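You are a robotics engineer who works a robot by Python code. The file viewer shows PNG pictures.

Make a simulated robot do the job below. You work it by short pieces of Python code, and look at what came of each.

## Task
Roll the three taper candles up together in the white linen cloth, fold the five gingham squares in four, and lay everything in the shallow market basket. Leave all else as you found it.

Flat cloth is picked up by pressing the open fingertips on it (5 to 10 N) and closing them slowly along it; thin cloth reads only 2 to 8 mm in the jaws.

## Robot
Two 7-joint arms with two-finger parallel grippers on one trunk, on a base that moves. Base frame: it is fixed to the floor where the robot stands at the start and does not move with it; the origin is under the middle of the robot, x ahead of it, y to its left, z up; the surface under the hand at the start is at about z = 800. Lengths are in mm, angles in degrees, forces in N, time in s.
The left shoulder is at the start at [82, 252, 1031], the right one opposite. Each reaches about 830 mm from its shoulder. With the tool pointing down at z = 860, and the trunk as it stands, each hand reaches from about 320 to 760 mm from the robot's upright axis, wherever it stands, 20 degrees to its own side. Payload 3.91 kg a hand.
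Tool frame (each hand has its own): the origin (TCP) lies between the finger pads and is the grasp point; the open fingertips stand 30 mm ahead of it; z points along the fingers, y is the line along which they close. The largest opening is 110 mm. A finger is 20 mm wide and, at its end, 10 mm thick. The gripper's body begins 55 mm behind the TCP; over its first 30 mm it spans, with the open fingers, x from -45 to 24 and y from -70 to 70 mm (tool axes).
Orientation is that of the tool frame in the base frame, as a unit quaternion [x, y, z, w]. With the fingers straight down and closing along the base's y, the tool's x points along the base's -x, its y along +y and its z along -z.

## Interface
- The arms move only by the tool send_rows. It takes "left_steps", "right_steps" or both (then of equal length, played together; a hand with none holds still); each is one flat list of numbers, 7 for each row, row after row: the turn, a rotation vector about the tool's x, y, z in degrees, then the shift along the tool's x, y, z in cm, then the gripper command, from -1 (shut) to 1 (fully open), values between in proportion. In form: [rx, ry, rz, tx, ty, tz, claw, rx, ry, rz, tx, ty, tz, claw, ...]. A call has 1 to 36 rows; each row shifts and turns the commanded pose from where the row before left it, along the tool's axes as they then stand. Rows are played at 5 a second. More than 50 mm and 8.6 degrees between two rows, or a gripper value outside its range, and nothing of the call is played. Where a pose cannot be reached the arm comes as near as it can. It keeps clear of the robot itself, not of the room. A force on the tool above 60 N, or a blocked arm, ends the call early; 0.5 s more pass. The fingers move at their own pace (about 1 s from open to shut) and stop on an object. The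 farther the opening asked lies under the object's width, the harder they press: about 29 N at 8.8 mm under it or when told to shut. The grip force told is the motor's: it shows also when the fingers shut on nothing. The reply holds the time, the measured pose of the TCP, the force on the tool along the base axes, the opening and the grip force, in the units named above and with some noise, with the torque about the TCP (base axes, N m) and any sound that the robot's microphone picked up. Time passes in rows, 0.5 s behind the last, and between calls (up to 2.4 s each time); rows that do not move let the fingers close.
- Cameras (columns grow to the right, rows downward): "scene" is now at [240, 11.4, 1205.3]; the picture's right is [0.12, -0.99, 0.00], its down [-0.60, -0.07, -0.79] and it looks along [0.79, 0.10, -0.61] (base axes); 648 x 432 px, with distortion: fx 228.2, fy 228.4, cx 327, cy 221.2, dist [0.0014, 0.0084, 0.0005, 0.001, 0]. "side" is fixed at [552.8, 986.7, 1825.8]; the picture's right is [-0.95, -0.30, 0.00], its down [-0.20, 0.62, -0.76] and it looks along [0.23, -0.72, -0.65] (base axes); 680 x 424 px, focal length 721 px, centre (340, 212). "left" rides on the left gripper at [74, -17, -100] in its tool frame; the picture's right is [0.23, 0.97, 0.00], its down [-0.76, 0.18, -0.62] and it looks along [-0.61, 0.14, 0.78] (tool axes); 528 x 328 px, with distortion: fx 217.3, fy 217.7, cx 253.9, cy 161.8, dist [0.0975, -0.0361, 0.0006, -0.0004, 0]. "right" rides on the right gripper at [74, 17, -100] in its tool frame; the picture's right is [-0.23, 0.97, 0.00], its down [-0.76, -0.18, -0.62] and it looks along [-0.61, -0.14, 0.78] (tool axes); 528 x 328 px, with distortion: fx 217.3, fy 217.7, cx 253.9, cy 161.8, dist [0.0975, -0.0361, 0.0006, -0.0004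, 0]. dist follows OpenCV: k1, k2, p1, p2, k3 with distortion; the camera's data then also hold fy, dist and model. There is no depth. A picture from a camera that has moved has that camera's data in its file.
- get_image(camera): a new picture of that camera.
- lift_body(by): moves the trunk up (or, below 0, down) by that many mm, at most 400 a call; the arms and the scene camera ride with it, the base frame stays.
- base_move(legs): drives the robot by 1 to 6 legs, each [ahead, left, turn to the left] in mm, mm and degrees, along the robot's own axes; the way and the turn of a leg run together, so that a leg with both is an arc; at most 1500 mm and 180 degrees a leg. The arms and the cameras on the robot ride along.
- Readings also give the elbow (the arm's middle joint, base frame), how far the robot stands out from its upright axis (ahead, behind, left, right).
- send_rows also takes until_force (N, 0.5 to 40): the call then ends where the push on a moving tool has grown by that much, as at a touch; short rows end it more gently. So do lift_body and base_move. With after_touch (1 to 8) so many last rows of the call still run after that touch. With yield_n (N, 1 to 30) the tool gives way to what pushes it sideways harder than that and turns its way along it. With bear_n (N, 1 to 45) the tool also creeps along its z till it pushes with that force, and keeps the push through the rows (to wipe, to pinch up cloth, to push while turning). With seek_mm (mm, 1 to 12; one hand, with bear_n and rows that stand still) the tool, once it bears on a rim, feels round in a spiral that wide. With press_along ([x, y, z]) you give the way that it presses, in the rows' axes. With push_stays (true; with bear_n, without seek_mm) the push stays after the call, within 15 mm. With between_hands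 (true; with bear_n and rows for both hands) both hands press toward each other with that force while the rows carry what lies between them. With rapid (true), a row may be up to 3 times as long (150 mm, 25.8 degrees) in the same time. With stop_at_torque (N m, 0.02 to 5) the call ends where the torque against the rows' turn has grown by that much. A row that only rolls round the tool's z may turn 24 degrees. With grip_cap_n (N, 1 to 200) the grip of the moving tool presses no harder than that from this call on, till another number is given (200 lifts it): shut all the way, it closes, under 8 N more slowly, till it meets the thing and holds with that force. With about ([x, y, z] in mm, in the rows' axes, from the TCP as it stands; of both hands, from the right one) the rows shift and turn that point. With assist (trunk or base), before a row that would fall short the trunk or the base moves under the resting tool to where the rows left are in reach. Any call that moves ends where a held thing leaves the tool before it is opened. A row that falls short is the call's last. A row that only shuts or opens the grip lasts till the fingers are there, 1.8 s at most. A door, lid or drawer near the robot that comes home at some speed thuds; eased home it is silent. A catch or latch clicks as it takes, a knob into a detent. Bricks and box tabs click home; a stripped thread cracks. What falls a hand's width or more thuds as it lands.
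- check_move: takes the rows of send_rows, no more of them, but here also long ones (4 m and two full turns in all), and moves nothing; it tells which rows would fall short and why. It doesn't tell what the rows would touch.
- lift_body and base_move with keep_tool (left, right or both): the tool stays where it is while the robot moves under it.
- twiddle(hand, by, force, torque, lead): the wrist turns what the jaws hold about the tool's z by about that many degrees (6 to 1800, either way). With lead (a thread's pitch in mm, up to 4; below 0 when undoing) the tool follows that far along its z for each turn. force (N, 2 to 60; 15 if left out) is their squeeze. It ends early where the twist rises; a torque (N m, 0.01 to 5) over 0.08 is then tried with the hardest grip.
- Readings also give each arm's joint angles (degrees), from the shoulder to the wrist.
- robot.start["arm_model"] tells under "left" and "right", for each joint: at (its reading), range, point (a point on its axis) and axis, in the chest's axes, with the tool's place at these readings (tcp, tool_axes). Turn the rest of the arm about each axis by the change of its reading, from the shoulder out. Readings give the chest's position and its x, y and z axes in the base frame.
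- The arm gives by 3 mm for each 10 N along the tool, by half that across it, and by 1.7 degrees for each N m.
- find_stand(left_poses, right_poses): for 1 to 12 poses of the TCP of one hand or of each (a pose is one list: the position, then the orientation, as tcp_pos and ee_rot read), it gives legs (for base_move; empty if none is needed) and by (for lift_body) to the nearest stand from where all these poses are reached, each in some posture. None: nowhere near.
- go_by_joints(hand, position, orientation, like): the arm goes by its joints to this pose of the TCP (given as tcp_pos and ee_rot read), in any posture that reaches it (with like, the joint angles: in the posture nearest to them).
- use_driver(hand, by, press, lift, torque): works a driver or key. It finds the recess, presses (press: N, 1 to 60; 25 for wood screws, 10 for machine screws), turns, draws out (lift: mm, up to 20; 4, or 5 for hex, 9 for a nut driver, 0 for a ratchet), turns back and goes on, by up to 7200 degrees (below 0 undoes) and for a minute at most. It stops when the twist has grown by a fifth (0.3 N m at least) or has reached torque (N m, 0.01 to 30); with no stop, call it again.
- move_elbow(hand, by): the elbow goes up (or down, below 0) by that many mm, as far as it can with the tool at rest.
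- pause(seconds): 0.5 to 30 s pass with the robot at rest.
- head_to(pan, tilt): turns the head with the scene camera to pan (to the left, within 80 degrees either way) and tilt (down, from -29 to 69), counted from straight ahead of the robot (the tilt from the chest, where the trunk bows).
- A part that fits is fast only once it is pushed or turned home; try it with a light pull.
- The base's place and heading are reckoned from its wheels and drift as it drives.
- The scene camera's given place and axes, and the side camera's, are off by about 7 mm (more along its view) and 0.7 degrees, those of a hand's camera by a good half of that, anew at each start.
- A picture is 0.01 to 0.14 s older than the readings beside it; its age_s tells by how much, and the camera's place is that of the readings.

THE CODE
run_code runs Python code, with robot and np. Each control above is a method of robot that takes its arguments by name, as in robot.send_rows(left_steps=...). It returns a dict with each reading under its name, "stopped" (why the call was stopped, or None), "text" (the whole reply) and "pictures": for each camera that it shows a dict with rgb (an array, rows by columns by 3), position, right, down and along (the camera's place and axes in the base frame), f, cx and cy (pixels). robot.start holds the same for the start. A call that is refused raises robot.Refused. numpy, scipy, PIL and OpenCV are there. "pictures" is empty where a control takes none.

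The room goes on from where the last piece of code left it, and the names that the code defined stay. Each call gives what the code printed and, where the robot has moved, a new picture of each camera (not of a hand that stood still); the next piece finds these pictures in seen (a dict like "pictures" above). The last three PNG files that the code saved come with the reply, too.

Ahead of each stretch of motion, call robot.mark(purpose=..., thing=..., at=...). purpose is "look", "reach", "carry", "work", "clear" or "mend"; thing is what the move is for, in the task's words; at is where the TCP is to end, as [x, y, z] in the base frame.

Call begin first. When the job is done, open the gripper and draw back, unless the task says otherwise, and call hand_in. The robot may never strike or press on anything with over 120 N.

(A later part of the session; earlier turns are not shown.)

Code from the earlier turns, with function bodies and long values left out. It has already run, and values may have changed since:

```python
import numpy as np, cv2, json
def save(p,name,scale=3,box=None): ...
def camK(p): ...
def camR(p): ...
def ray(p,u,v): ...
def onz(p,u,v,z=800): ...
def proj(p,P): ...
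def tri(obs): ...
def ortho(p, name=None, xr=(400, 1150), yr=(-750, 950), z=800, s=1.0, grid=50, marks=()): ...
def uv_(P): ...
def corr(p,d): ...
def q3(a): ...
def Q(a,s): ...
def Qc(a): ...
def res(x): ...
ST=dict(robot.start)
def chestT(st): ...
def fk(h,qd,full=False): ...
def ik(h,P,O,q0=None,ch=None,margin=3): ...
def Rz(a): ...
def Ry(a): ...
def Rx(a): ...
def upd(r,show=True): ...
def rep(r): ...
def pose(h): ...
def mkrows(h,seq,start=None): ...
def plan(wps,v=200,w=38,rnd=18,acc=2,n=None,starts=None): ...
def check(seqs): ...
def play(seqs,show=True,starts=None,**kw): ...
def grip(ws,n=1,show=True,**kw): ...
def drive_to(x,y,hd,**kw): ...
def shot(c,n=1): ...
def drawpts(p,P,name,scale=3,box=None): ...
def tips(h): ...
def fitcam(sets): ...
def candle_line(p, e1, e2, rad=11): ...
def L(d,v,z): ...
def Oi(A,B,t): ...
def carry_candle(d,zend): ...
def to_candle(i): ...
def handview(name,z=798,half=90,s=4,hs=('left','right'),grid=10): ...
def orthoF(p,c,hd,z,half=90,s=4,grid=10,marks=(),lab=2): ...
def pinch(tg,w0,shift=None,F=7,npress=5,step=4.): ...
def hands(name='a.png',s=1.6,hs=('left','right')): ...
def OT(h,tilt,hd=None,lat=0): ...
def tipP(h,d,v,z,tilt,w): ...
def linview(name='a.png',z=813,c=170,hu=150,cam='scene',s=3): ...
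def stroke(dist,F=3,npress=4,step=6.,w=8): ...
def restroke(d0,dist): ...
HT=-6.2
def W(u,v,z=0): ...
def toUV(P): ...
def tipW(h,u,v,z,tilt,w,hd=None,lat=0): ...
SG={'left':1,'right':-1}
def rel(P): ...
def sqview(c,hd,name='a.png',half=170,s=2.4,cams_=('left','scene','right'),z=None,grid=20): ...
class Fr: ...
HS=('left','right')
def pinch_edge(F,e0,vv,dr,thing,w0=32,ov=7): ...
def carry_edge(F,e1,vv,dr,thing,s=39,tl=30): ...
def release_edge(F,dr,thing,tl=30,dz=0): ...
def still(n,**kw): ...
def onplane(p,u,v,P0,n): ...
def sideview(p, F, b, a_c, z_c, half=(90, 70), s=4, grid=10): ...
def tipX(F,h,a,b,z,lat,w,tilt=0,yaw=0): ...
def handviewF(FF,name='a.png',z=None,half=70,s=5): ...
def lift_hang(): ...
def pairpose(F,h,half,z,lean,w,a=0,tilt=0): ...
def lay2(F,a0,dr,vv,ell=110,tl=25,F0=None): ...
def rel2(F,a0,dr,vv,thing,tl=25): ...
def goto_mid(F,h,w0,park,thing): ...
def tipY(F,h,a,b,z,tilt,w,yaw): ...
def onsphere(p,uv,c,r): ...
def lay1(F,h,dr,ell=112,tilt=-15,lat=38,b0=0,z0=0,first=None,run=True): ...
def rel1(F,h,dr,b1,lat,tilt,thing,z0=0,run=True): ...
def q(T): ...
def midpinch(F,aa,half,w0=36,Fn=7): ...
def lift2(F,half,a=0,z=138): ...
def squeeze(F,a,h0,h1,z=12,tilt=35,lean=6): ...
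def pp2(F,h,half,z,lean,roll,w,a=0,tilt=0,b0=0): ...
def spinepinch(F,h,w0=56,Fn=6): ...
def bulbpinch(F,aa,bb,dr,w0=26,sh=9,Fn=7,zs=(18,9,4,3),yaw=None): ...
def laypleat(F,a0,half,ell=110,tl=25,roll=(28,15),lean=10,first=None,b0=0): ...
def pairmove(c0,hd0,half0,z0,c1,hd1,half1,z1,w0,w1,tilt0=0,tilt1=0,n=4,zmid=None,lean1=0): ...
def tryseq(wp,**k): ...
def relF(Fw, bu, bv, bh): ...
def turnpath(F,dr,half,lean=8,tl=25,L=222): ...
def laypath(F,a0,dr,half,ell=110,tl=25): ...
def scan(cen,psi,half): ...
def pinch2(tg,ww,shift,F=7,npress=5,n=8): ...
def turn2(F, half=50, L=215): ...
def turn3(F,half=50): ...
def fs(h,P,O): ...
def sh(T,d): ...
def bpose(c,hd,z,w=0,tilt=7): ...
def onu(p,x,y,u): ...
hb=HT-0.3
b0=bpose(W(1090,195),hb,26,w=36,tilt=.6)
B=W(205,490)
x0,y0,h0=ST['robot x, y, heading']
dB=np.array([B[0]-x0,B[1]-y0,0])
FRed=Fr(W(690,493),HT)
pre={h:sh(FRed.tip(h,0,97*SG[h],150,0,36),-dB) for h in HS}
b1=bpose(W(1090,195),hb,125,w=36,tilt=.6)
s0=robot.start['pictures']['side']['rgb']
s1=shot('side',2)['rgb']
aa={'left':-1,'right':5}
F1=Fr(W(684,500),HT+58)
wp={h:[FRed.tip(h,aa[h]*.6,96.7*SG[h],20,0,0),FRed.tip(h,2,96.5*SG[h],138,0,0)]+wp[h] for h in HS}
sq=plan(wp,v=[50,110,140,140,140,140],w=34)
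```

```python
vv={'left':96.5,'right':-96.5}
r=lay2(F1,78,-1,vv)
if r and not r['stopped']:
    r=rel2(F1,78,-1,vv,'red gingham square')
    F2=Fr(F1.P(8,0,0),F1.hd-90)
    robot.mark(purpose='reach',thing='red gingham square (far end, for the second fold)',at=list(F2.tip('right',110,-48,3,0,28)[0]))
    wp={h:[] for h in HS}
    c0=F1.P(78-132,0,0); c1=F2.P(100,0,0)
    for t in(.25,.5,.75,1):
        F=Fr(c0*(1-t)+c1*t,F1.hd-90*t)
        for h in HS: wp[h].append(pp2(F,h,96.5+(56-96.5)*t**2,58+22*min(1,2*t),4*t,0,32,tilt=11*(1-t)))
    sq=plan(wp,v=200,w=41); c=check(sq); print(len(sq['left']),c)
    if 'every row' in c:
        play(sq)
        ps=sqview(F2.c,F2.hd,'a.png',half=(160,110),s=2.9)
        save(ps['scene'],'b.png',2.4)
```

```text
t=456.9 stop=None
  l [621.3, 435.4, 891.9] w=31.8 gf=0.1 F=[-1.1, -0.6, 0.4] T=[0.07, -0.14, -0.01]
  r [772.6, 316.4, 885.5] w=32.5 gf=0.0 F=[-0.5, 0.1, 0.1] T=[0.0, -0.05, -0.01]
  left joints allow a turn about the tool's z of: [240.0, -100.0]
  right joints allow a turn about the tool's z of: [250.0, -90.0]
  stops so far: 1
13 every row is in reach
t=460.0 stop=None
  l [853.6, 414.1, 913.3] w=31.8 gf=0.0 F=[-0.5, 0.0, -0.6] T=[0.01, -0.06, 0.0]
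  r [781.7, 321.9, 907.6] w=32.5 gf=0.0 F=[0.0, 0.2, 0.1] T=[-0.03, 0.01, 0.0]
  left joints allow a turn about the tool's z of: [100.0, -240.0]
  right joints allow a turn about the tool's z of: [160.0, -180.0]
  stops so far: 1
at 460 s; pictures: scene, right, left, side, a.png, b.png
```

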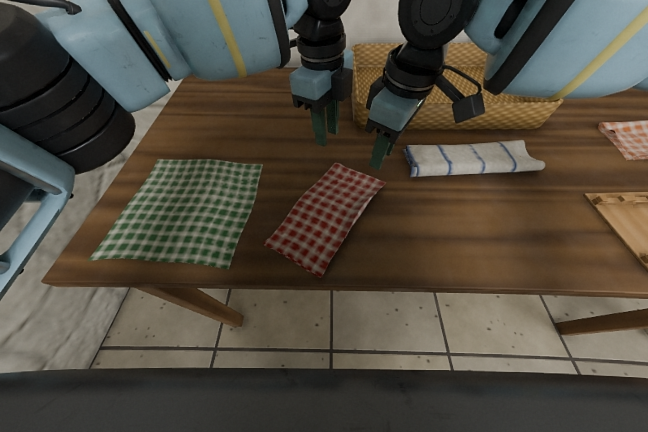

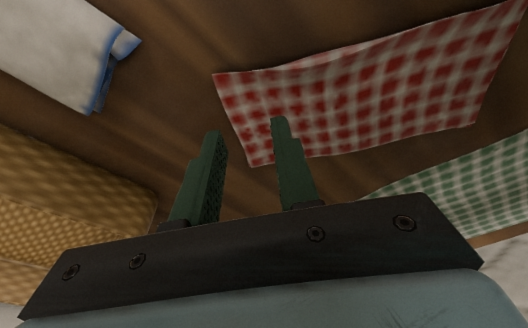

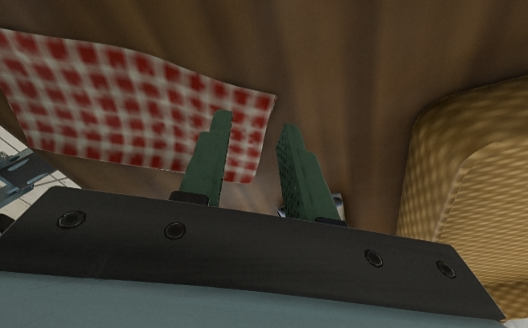

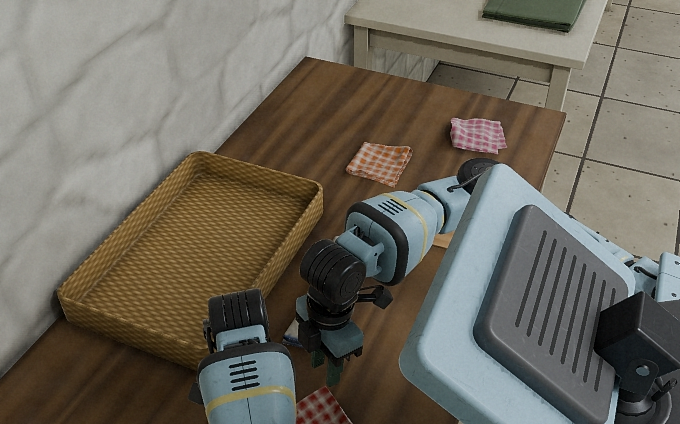

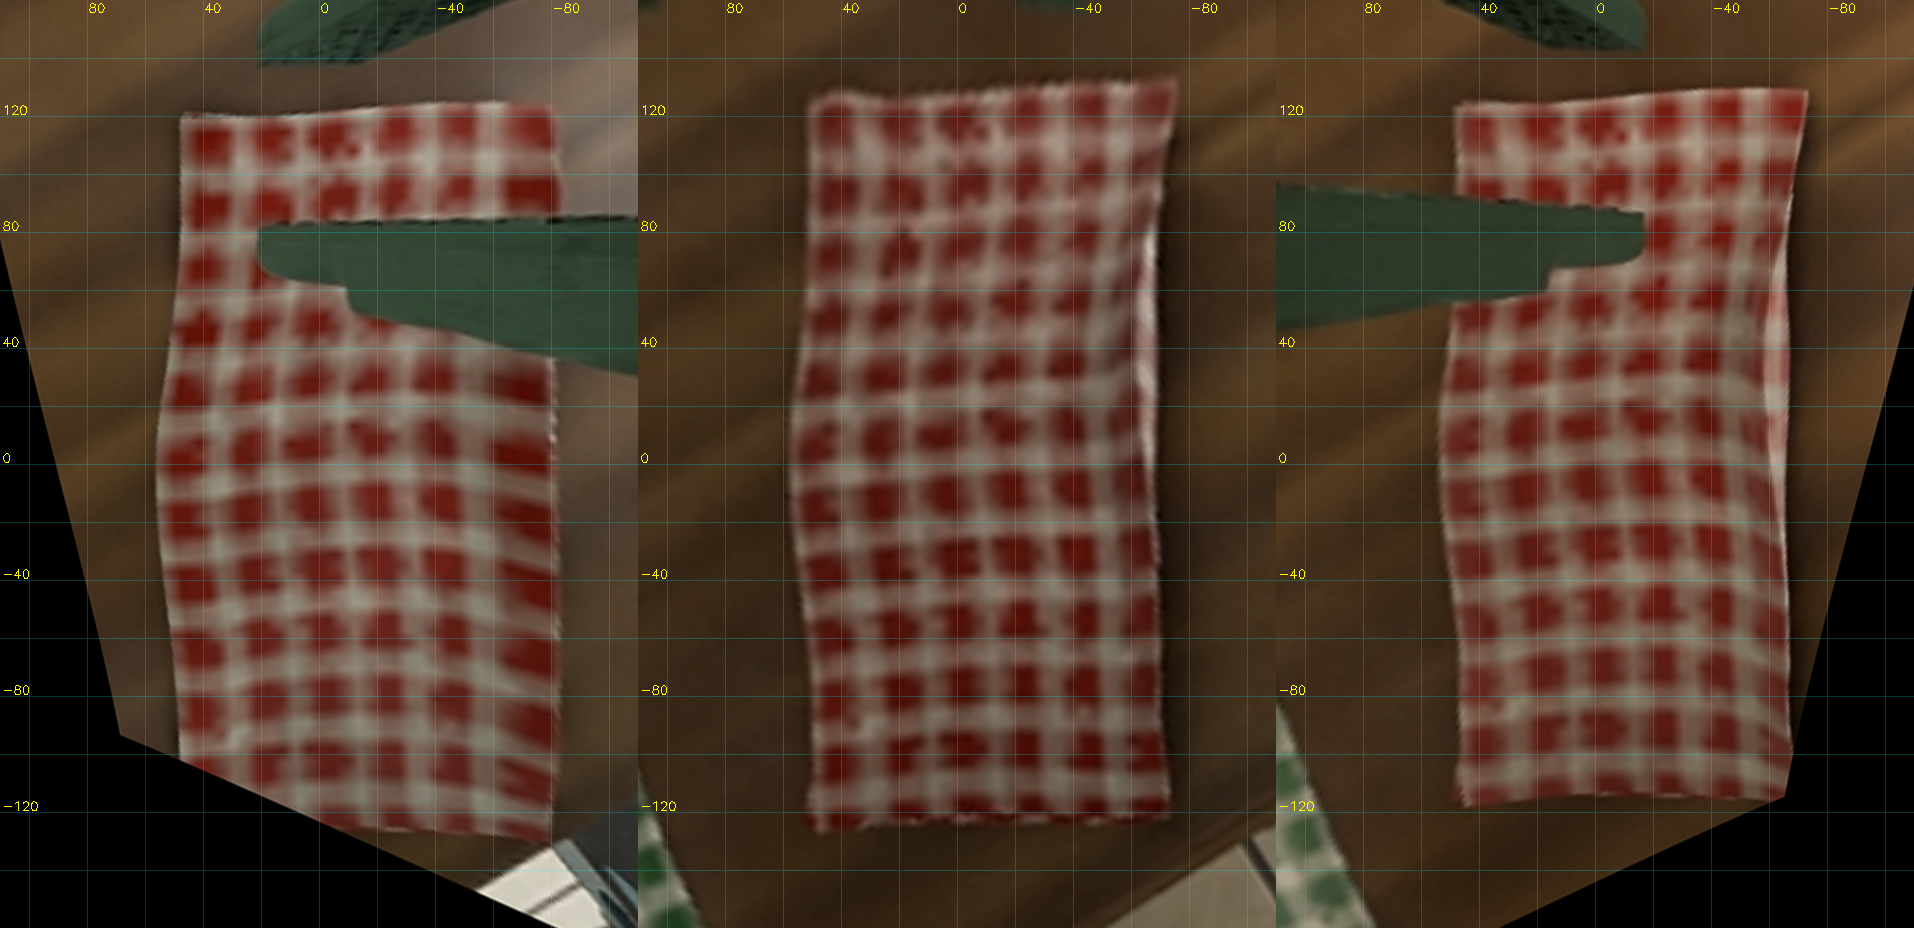

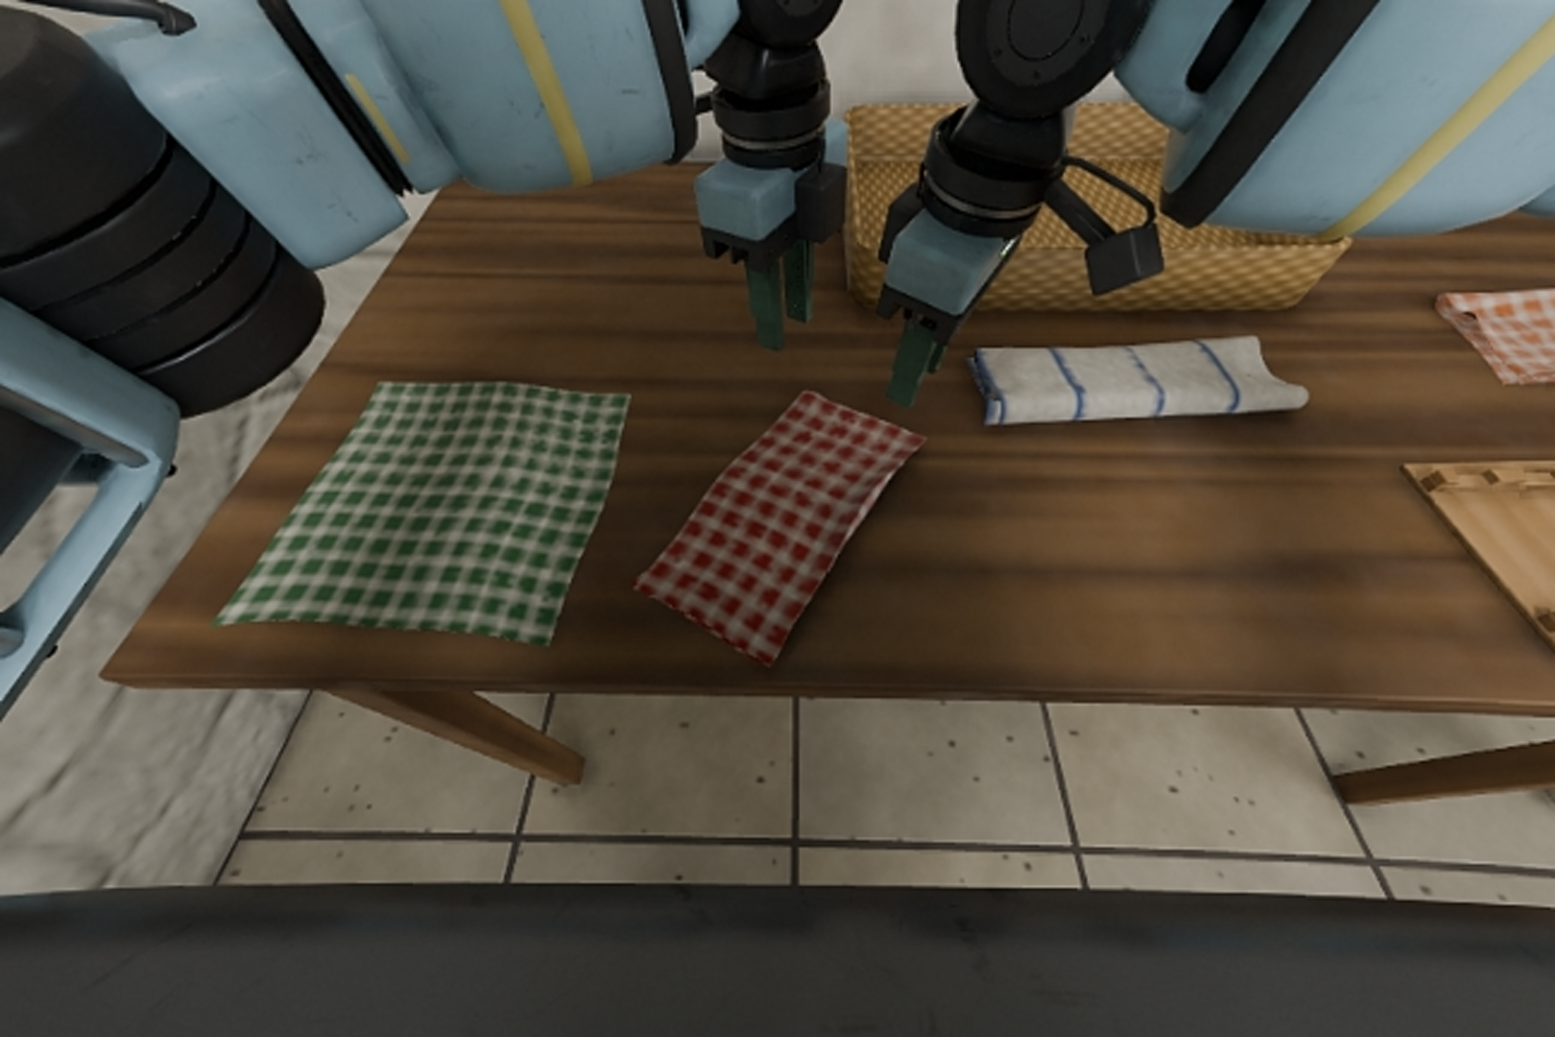

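```python
aR=118; bR=-61
def RT(a,z,w,tilt=0,b=bR,lean=3,F=None): return pp2(F or F2,'right',-b,z,lean,0,w,a=a,tilt=tilt)
def LT(a,z,w,tilt=0,b=38,lean=4,F=None): return pp2(F or F2,'left',b,z,lean,0,w,a=a,tilt=tilt)
wp={'right':[RT(aR,22,28),RT(aR,6,28),RT(aR,4,28)],'left':[LT(100,80,36,b=48),LT(95,80,40,b=46),LT(95,80,40,b=46)]}
sq=plan(wp,v=[130,70,30]); print(check(sq)); play(sq,show=False)
hands('a.png',1.7)
r=pinch2({'right':RT(aR,4,28)[:2]},{'right':28},{'right':-F2.eu*10},F=7)
hands('b.png',1.7)
```

```text
every row is in reach
t=465.0 stop=None
  l [843.2, 407.7, 915.5] w=41.0 gf=0.0 F=[-0.7, -0.3, -0.2] T=[0.05, -0.08, 0.0]
  r [785.7, 313.6, 826.8] w=2.2 gf=18.7 F=[1.6, -0.7, 7.4] T=[-0.04, 0.02, 0.0]
  left_mean force: [-0.56, -0.35, -0.19]
  right_mean force: [1.46, -0.75, 6.88]
  right joints allow a turn about the tool's z of: [160.0, -180.0]
  stops so far: 1
at 465 s; pictures: scene, right, left, side, a.png, b.png
```

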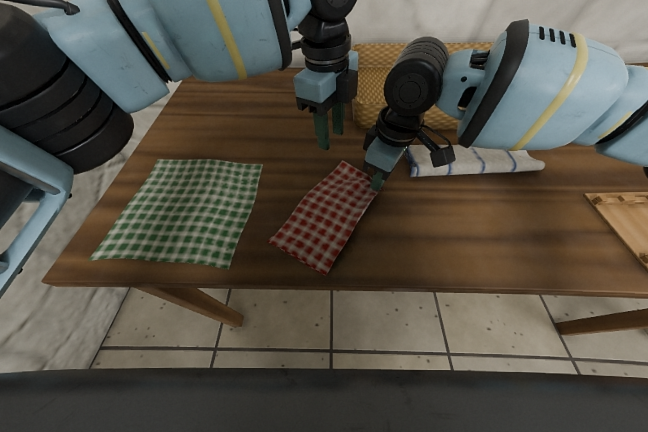

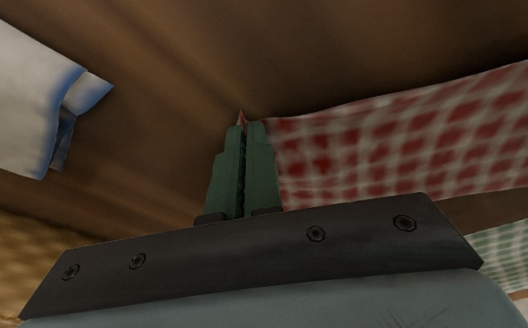

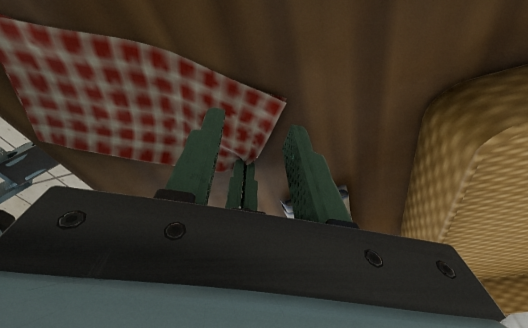

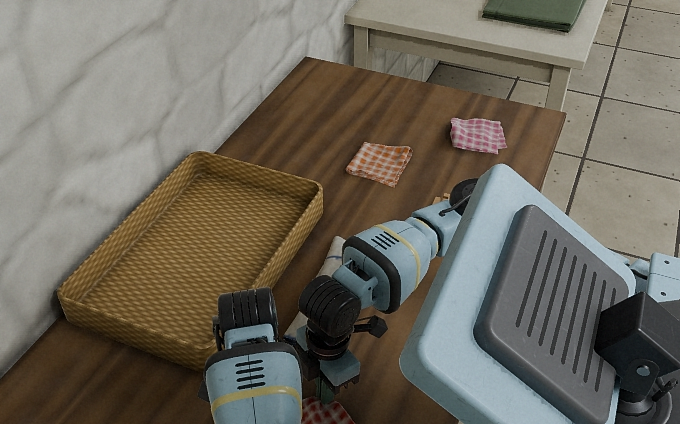

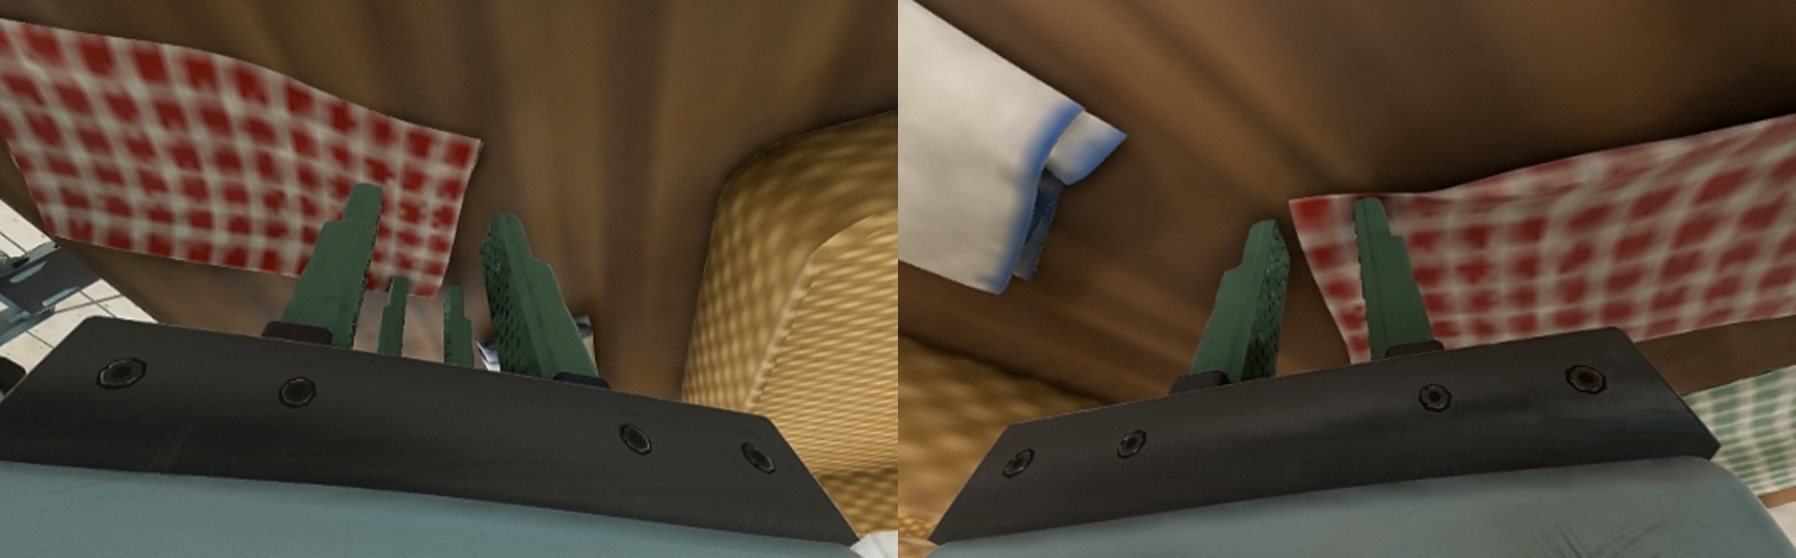

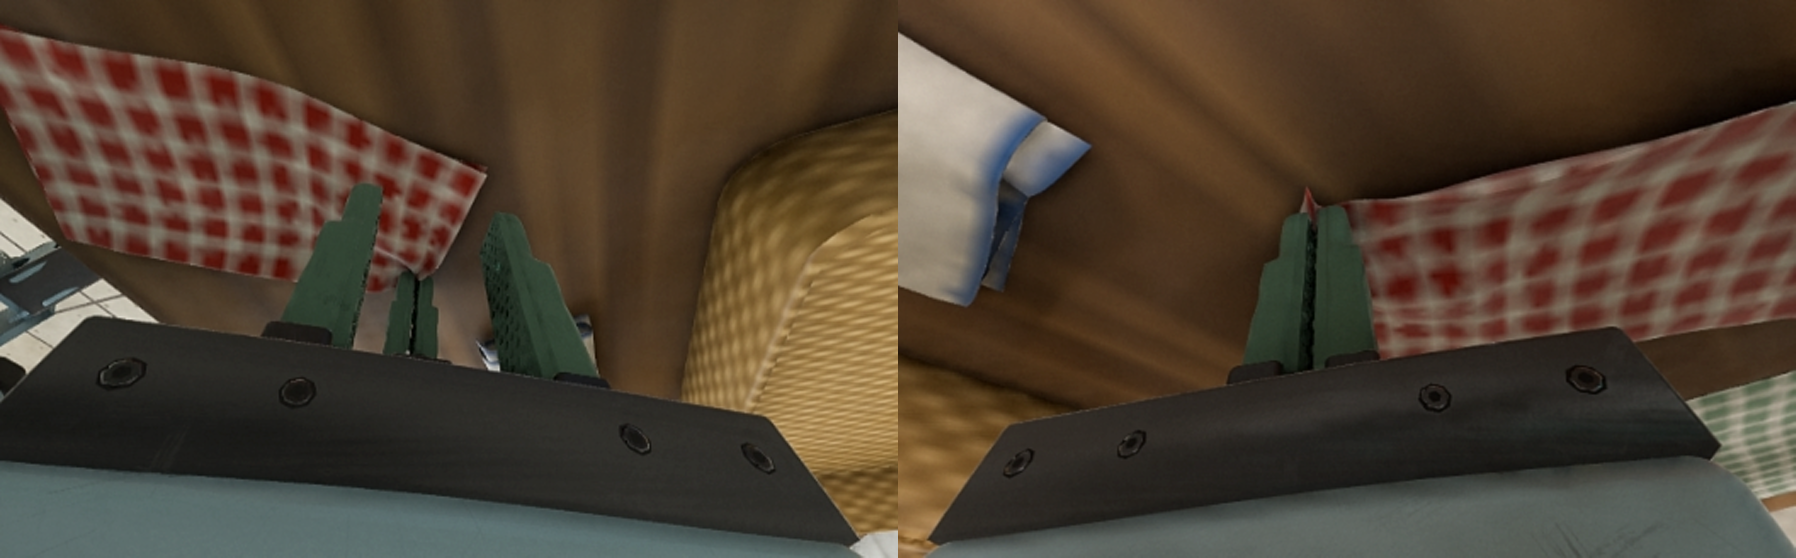

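```python
robot.mark(purpose='work',thing='red gingham square (second fold)',at=list(RT(-95,14,0,28)[0]))
wp={'right':[RT(104,18,0),RT(92,42,0),RT(74,62,0)],'left':[LT(95,84,42,b=46),LT(94,92,44,b=46),LT(92,98,44,b=46)]}
sq=plan(wp,v=[50,80,80]); print(check(sq)); play(sq)
ps={k:shot(k,3) for k in('left','right','scene','side')}
hands('a.png',1.8); save(ps['scene'],'b.png',7,box=(240,110,430,290))
```

```text
every row is in reach
t=466.9 stop=None
  l [840.7, 410.6, 932.1] w=43.8 gf=0.1 F=[-0.6, -0.2, -0.5] T=[0.02, -0.07, -0.01]
  r [758.2, 334.7, 886.5] w=2.1 gf=18.7 F=[0.1, 0.1, -0.2] T=[-0.01, 0.02, -0.01]
  left joints allow a turn about the tool's z of: [100.0, -130.0]
  right joints allow a turn about the tool's z of: [160.0, -180.0]
  stops so far: 1
at 467 s; pictures: scene, right, left, side, a.png, b.png
```

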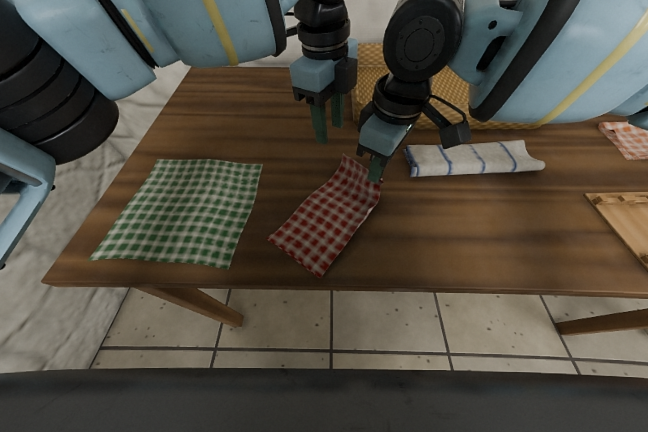

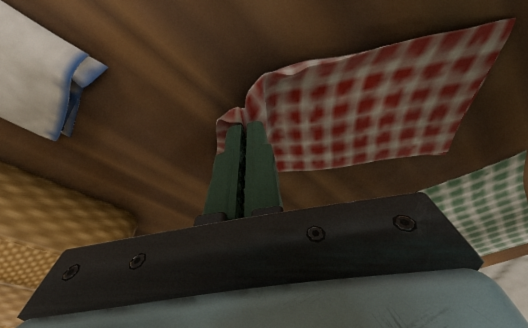

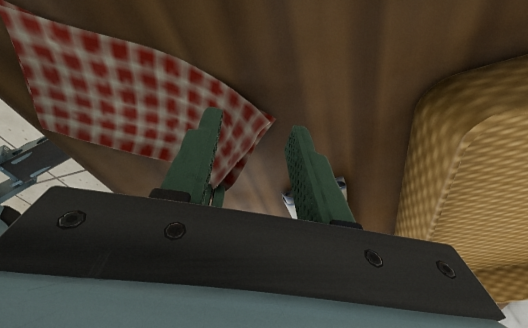

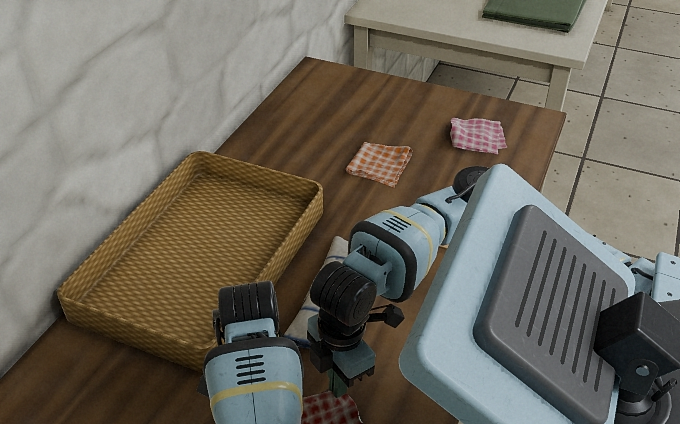

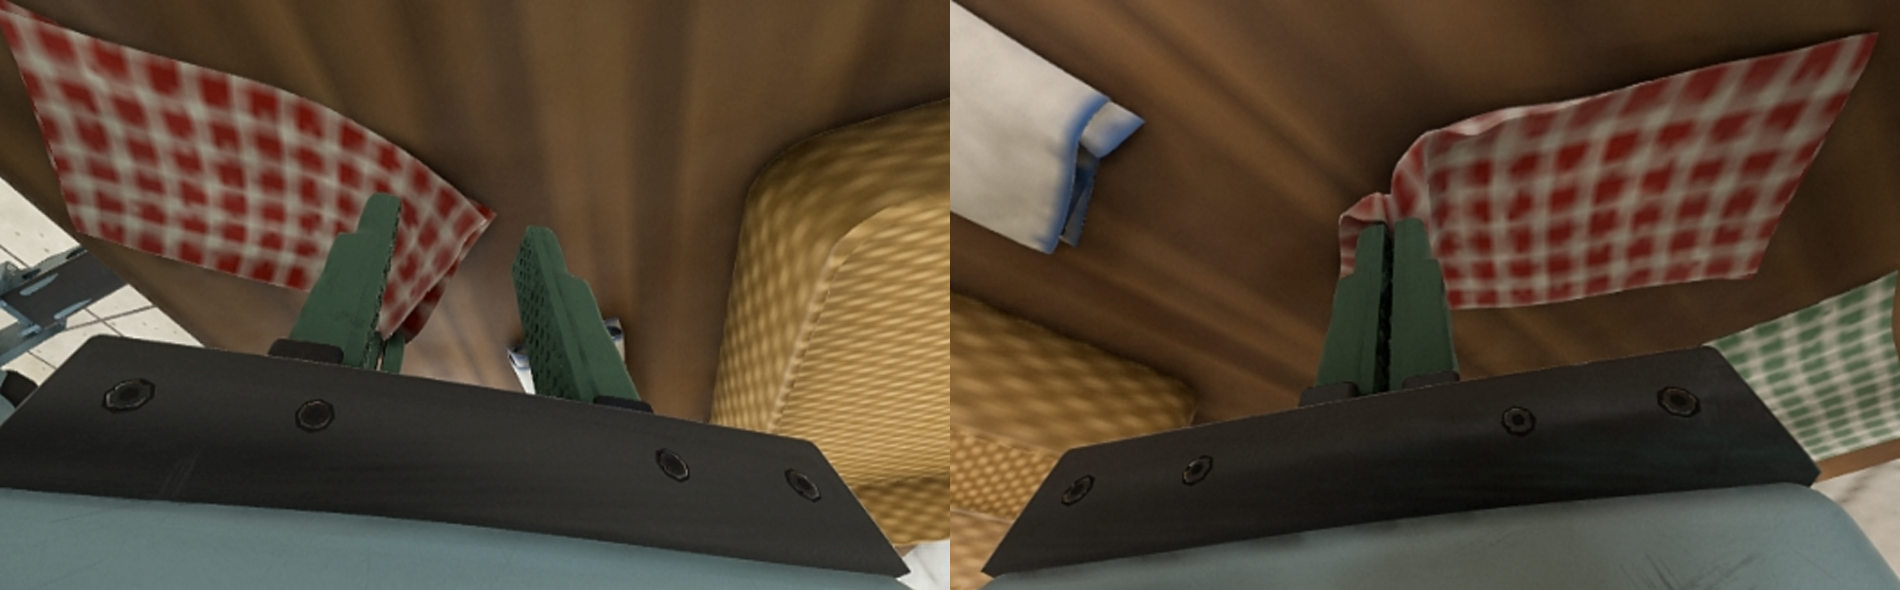

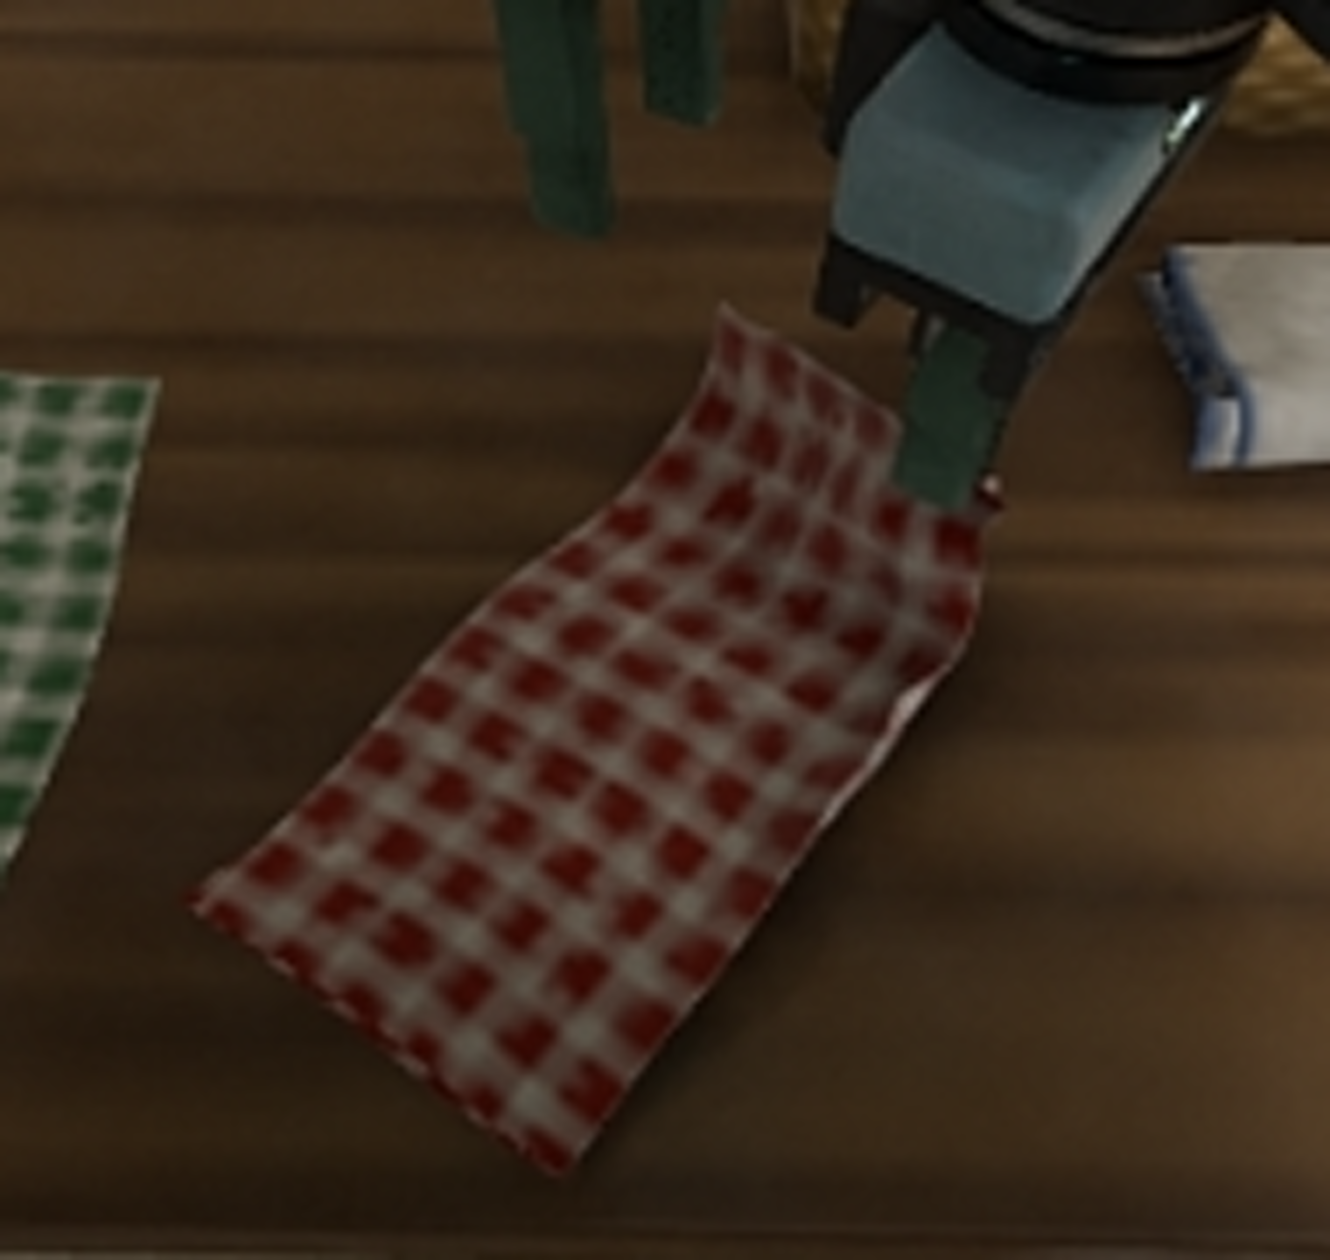

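```python
X,e=tri([(ps['left'],275,120),(ps['scene'],343.3,153.1)]); print(F2.loc(X) if True else 0,X[2]-804,e)
def ll(F,X,z0=804): d=X-F.c; return np.array([d@F.eu,d@F.ev,X[2]-z0]).round(1)
print(ll(F2,X))
# next check-row points on the open side, top layer
for (lx,ly),(sx,sy) in [((457,188),(708,375)),((417,160),(677,428)),((372,131),(640,472))]:
    X,e=tri([(ps['left'],lx/1.8,ly/1.8),(ps['scene'],240+sx/7,110+sy/7)]); print(ll(F2,X),np.round(e,1))
for nm,(x,y) in dict(nl=(190,905),nr=(566,1175)).items(): print(nm,ll(F2,onz(ps['scene'],240+x/7,110+y/7,805)))
print('r cam', ll(F2,onz(ps['right'],(1876-950)/1.8,33/1.8,802)),ll(F2,onz(ps['right'],(1757-950)/1.8,275/1.8,800)))
save(ps['left'],'a.png',8,box=(170,50,330,220))
```

```text
[115.03507113  24.93398412 848.44403486] 44.44403486007866 [0.4864338784901034, 0.48643387849013214]
[115.   24.9  44.4]
[98.  23.2 26.9] [4.5 4.5]
[77.8 26.2 18.5] [8.5 8.5]
[56.1 30.9 15.7] [12.7 12.7]
nl [-115.3   48.7    1. ]
nr [-122.4  -74.9    1. ]
r cam [-112.5  -71.6   -2. ] [-108.1   47.1   -4. ]
at 467 s; pictures: a.png
```

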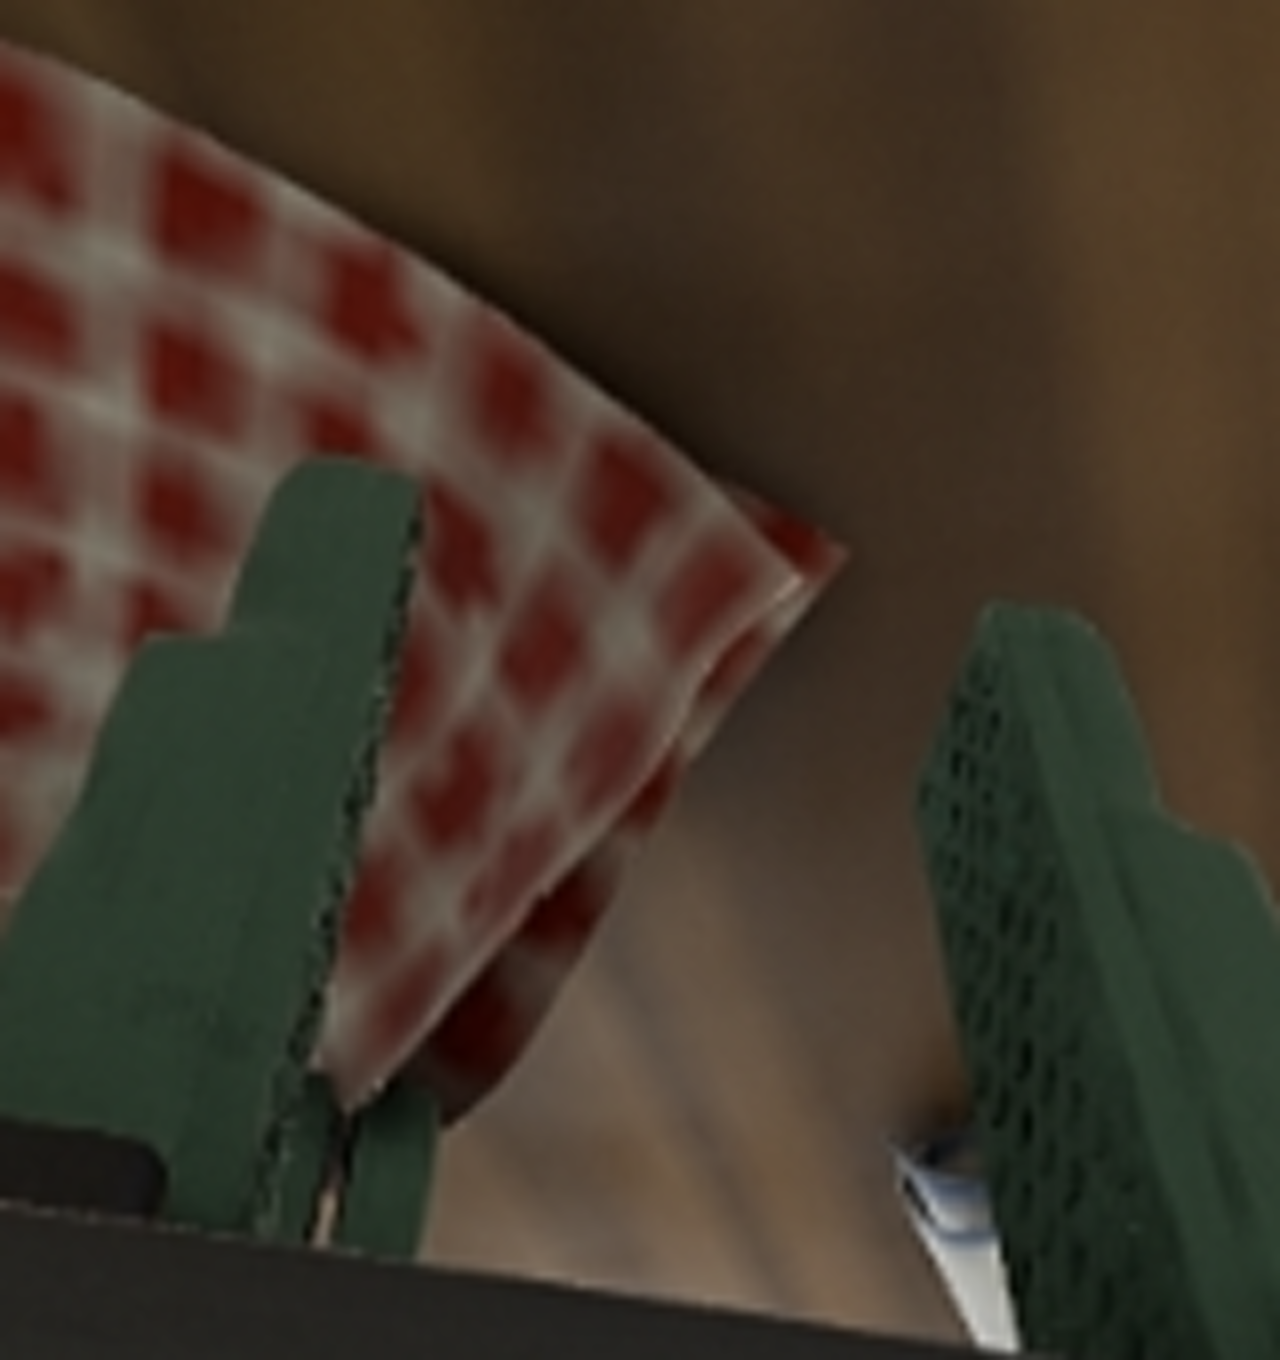

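```python
X,e=tri([(ps['left'],270,122.3),(ps['scene'],343.3,153.1)]); print('top',ll(F2,X),e)
for z in (0,10,20,30,40,50):
    Y=onz(ps['left'],276,118.5,804+z); l=ll(F2,Y); print(z,l,'dist to spine corner',np.linalg.norm(l-np.array([78,-72,58])).round(), 'dist to near corner',np.linalg.norm(l-np.array([-118,48,0])).round(),'scene px',((proj(ps['scene'],Y)[0]-[240,110])*7).round())
save(ps['right'],'a.png',8,box=(190,40,350,200)); save(ps['side'],'b.png',8,box=(280,340,400,424))
print(ll(F2,ps['left']['position']),ll(F2,ps['right']['position']),ll(F2,ps['scene']['position']))
```

```text
top [111.   23.2  47.9] [0.9821254066837545, 0.982125406683794]
0 [125.7   1.8   0. ] dist to spine corner 105.0 dist to near corner 248.0 scene px [793. 418.]
10 [123.3   7.5  10. ] dist to spine corner 103.0 dist to near corner 245.0 scene px [776. 393.]
20 [120.9  13.1  20. ] dist to spine corner 103.0 dist to near corner 242.0 scene px [759. 367.]
30 [118.5  18.8  30. ] dist to spine corner 103.0 dist to near corner 240.0 scene px [742. 340.]
40 [116.1  24.5  40. ] dist to spine corner 105.0 dist to near corner 239.0 scene px [724. 313.]
50 [113.7  30.1  50. ] dist to spine corner 108.0 dist to near corner 238.0 scene px [706. 284.]
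[ 73.9 124.  215.4] [  52.  -141.3  173.6] [-220.8 -151.6  373.9]
at 467 s; pictures: a.png, b.png
```

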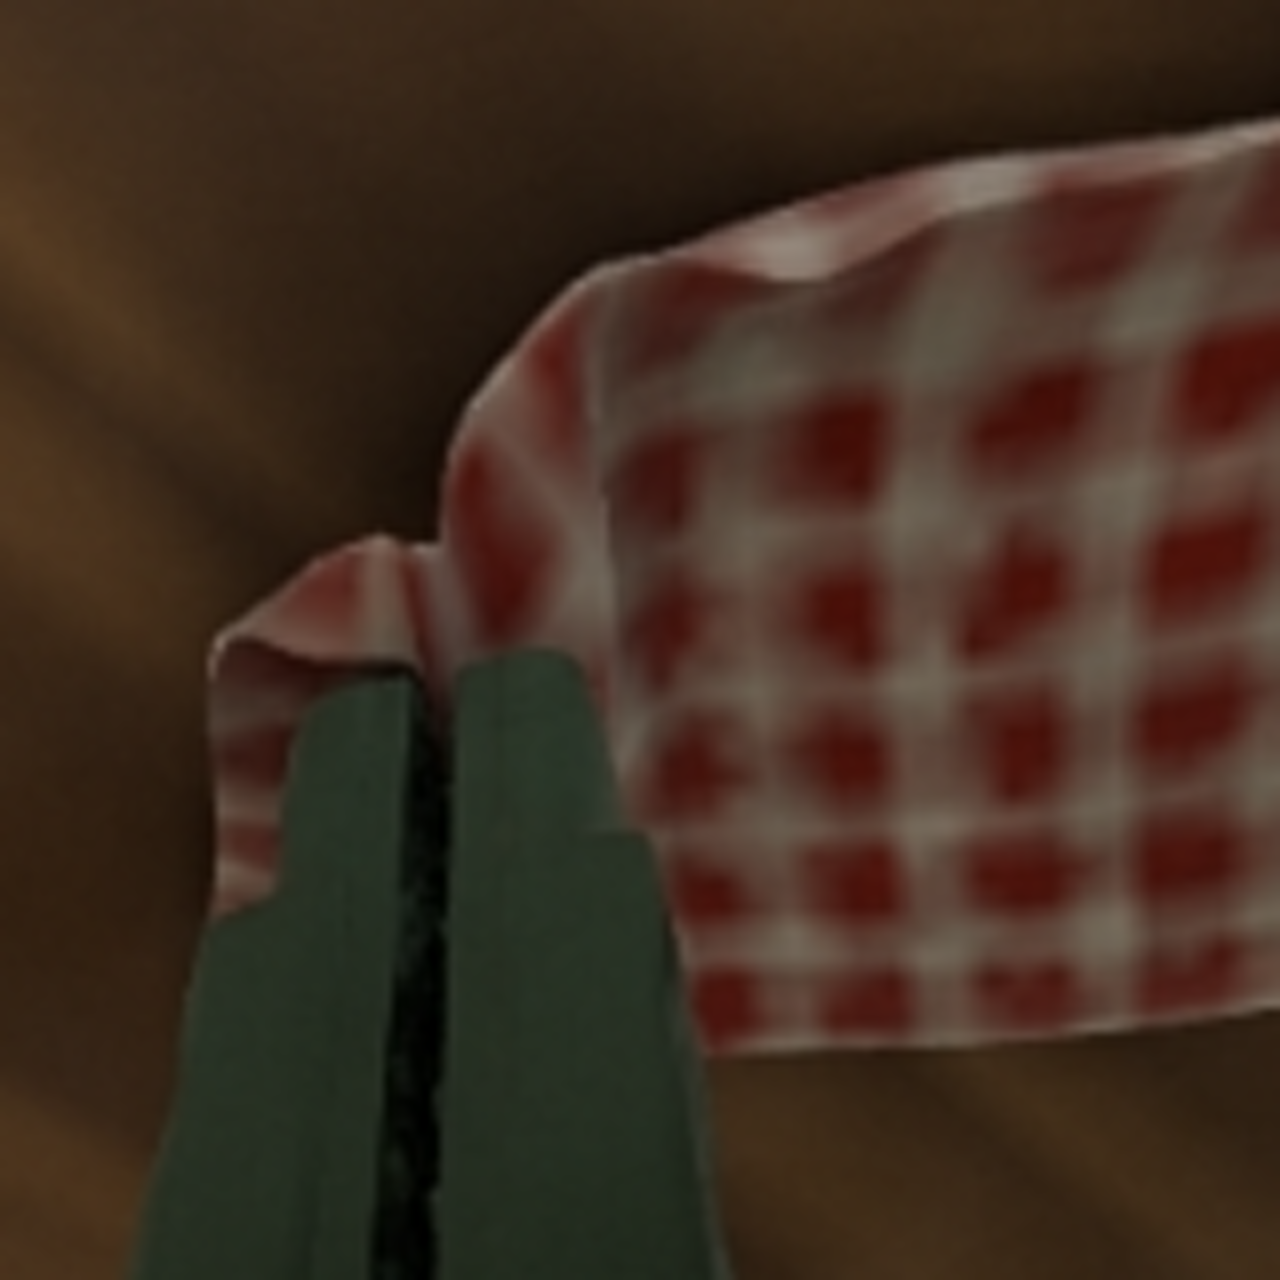

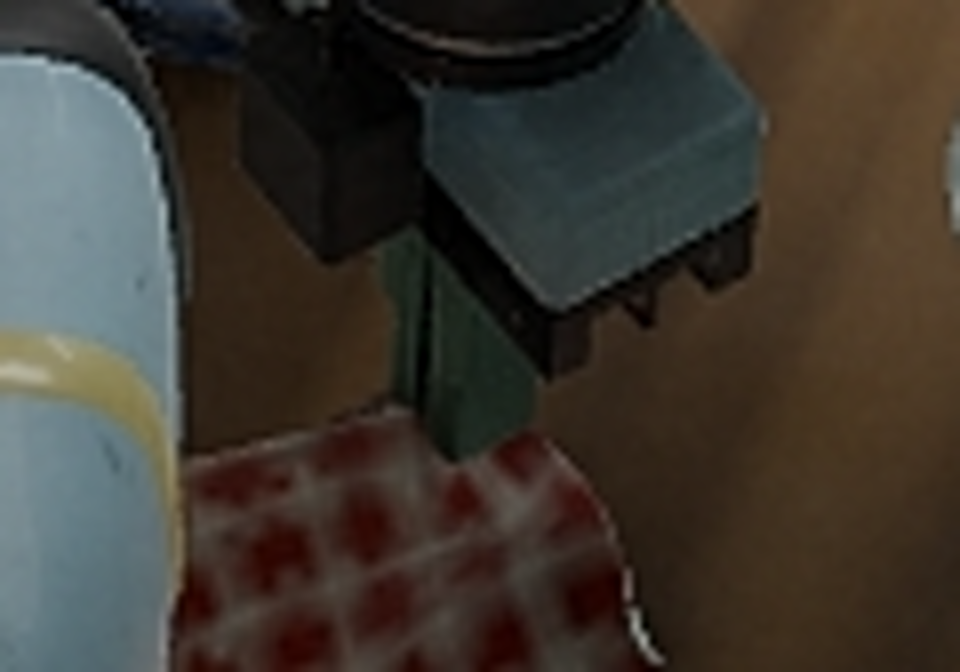

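```python
pL0=ps['left']
robot.mark(purpose='reach',thing='red gingham square (two free corners)',at=list(LT(105,15,50,b=10,lean=25)[0]))
sq=plan({'left':[LT(104,62,50,b=62,lean=14),LT(110,28,52,b=55,lean=26)]},v=110,w=35); c=check(sq); print(c)
if 'every row' in c:
    play(sq); pL1=shot('left',3); save(pL1,'a.png',6,box=(150,50,370,220))
```

```text
every row is in reach
t=468.3 stop=None
  l [867.8, 415.5, 858.8] w=49.9 gf=0.0 F=[-0.5, 0.2, -0.2] T=[-0.04, -0.04, 0.02]
  r [758.0, 334.8, 886.6] w=2.1 gf=18.4 F=[-0.1, 0.2, -0.2] T=[-0.01, 0.0, -0.01]
  left joints allow a turn about the tool's z of: [90.0, -270.0]
  stops so far: 1
at 468 s; pictures: scene, left, side, a.png
```

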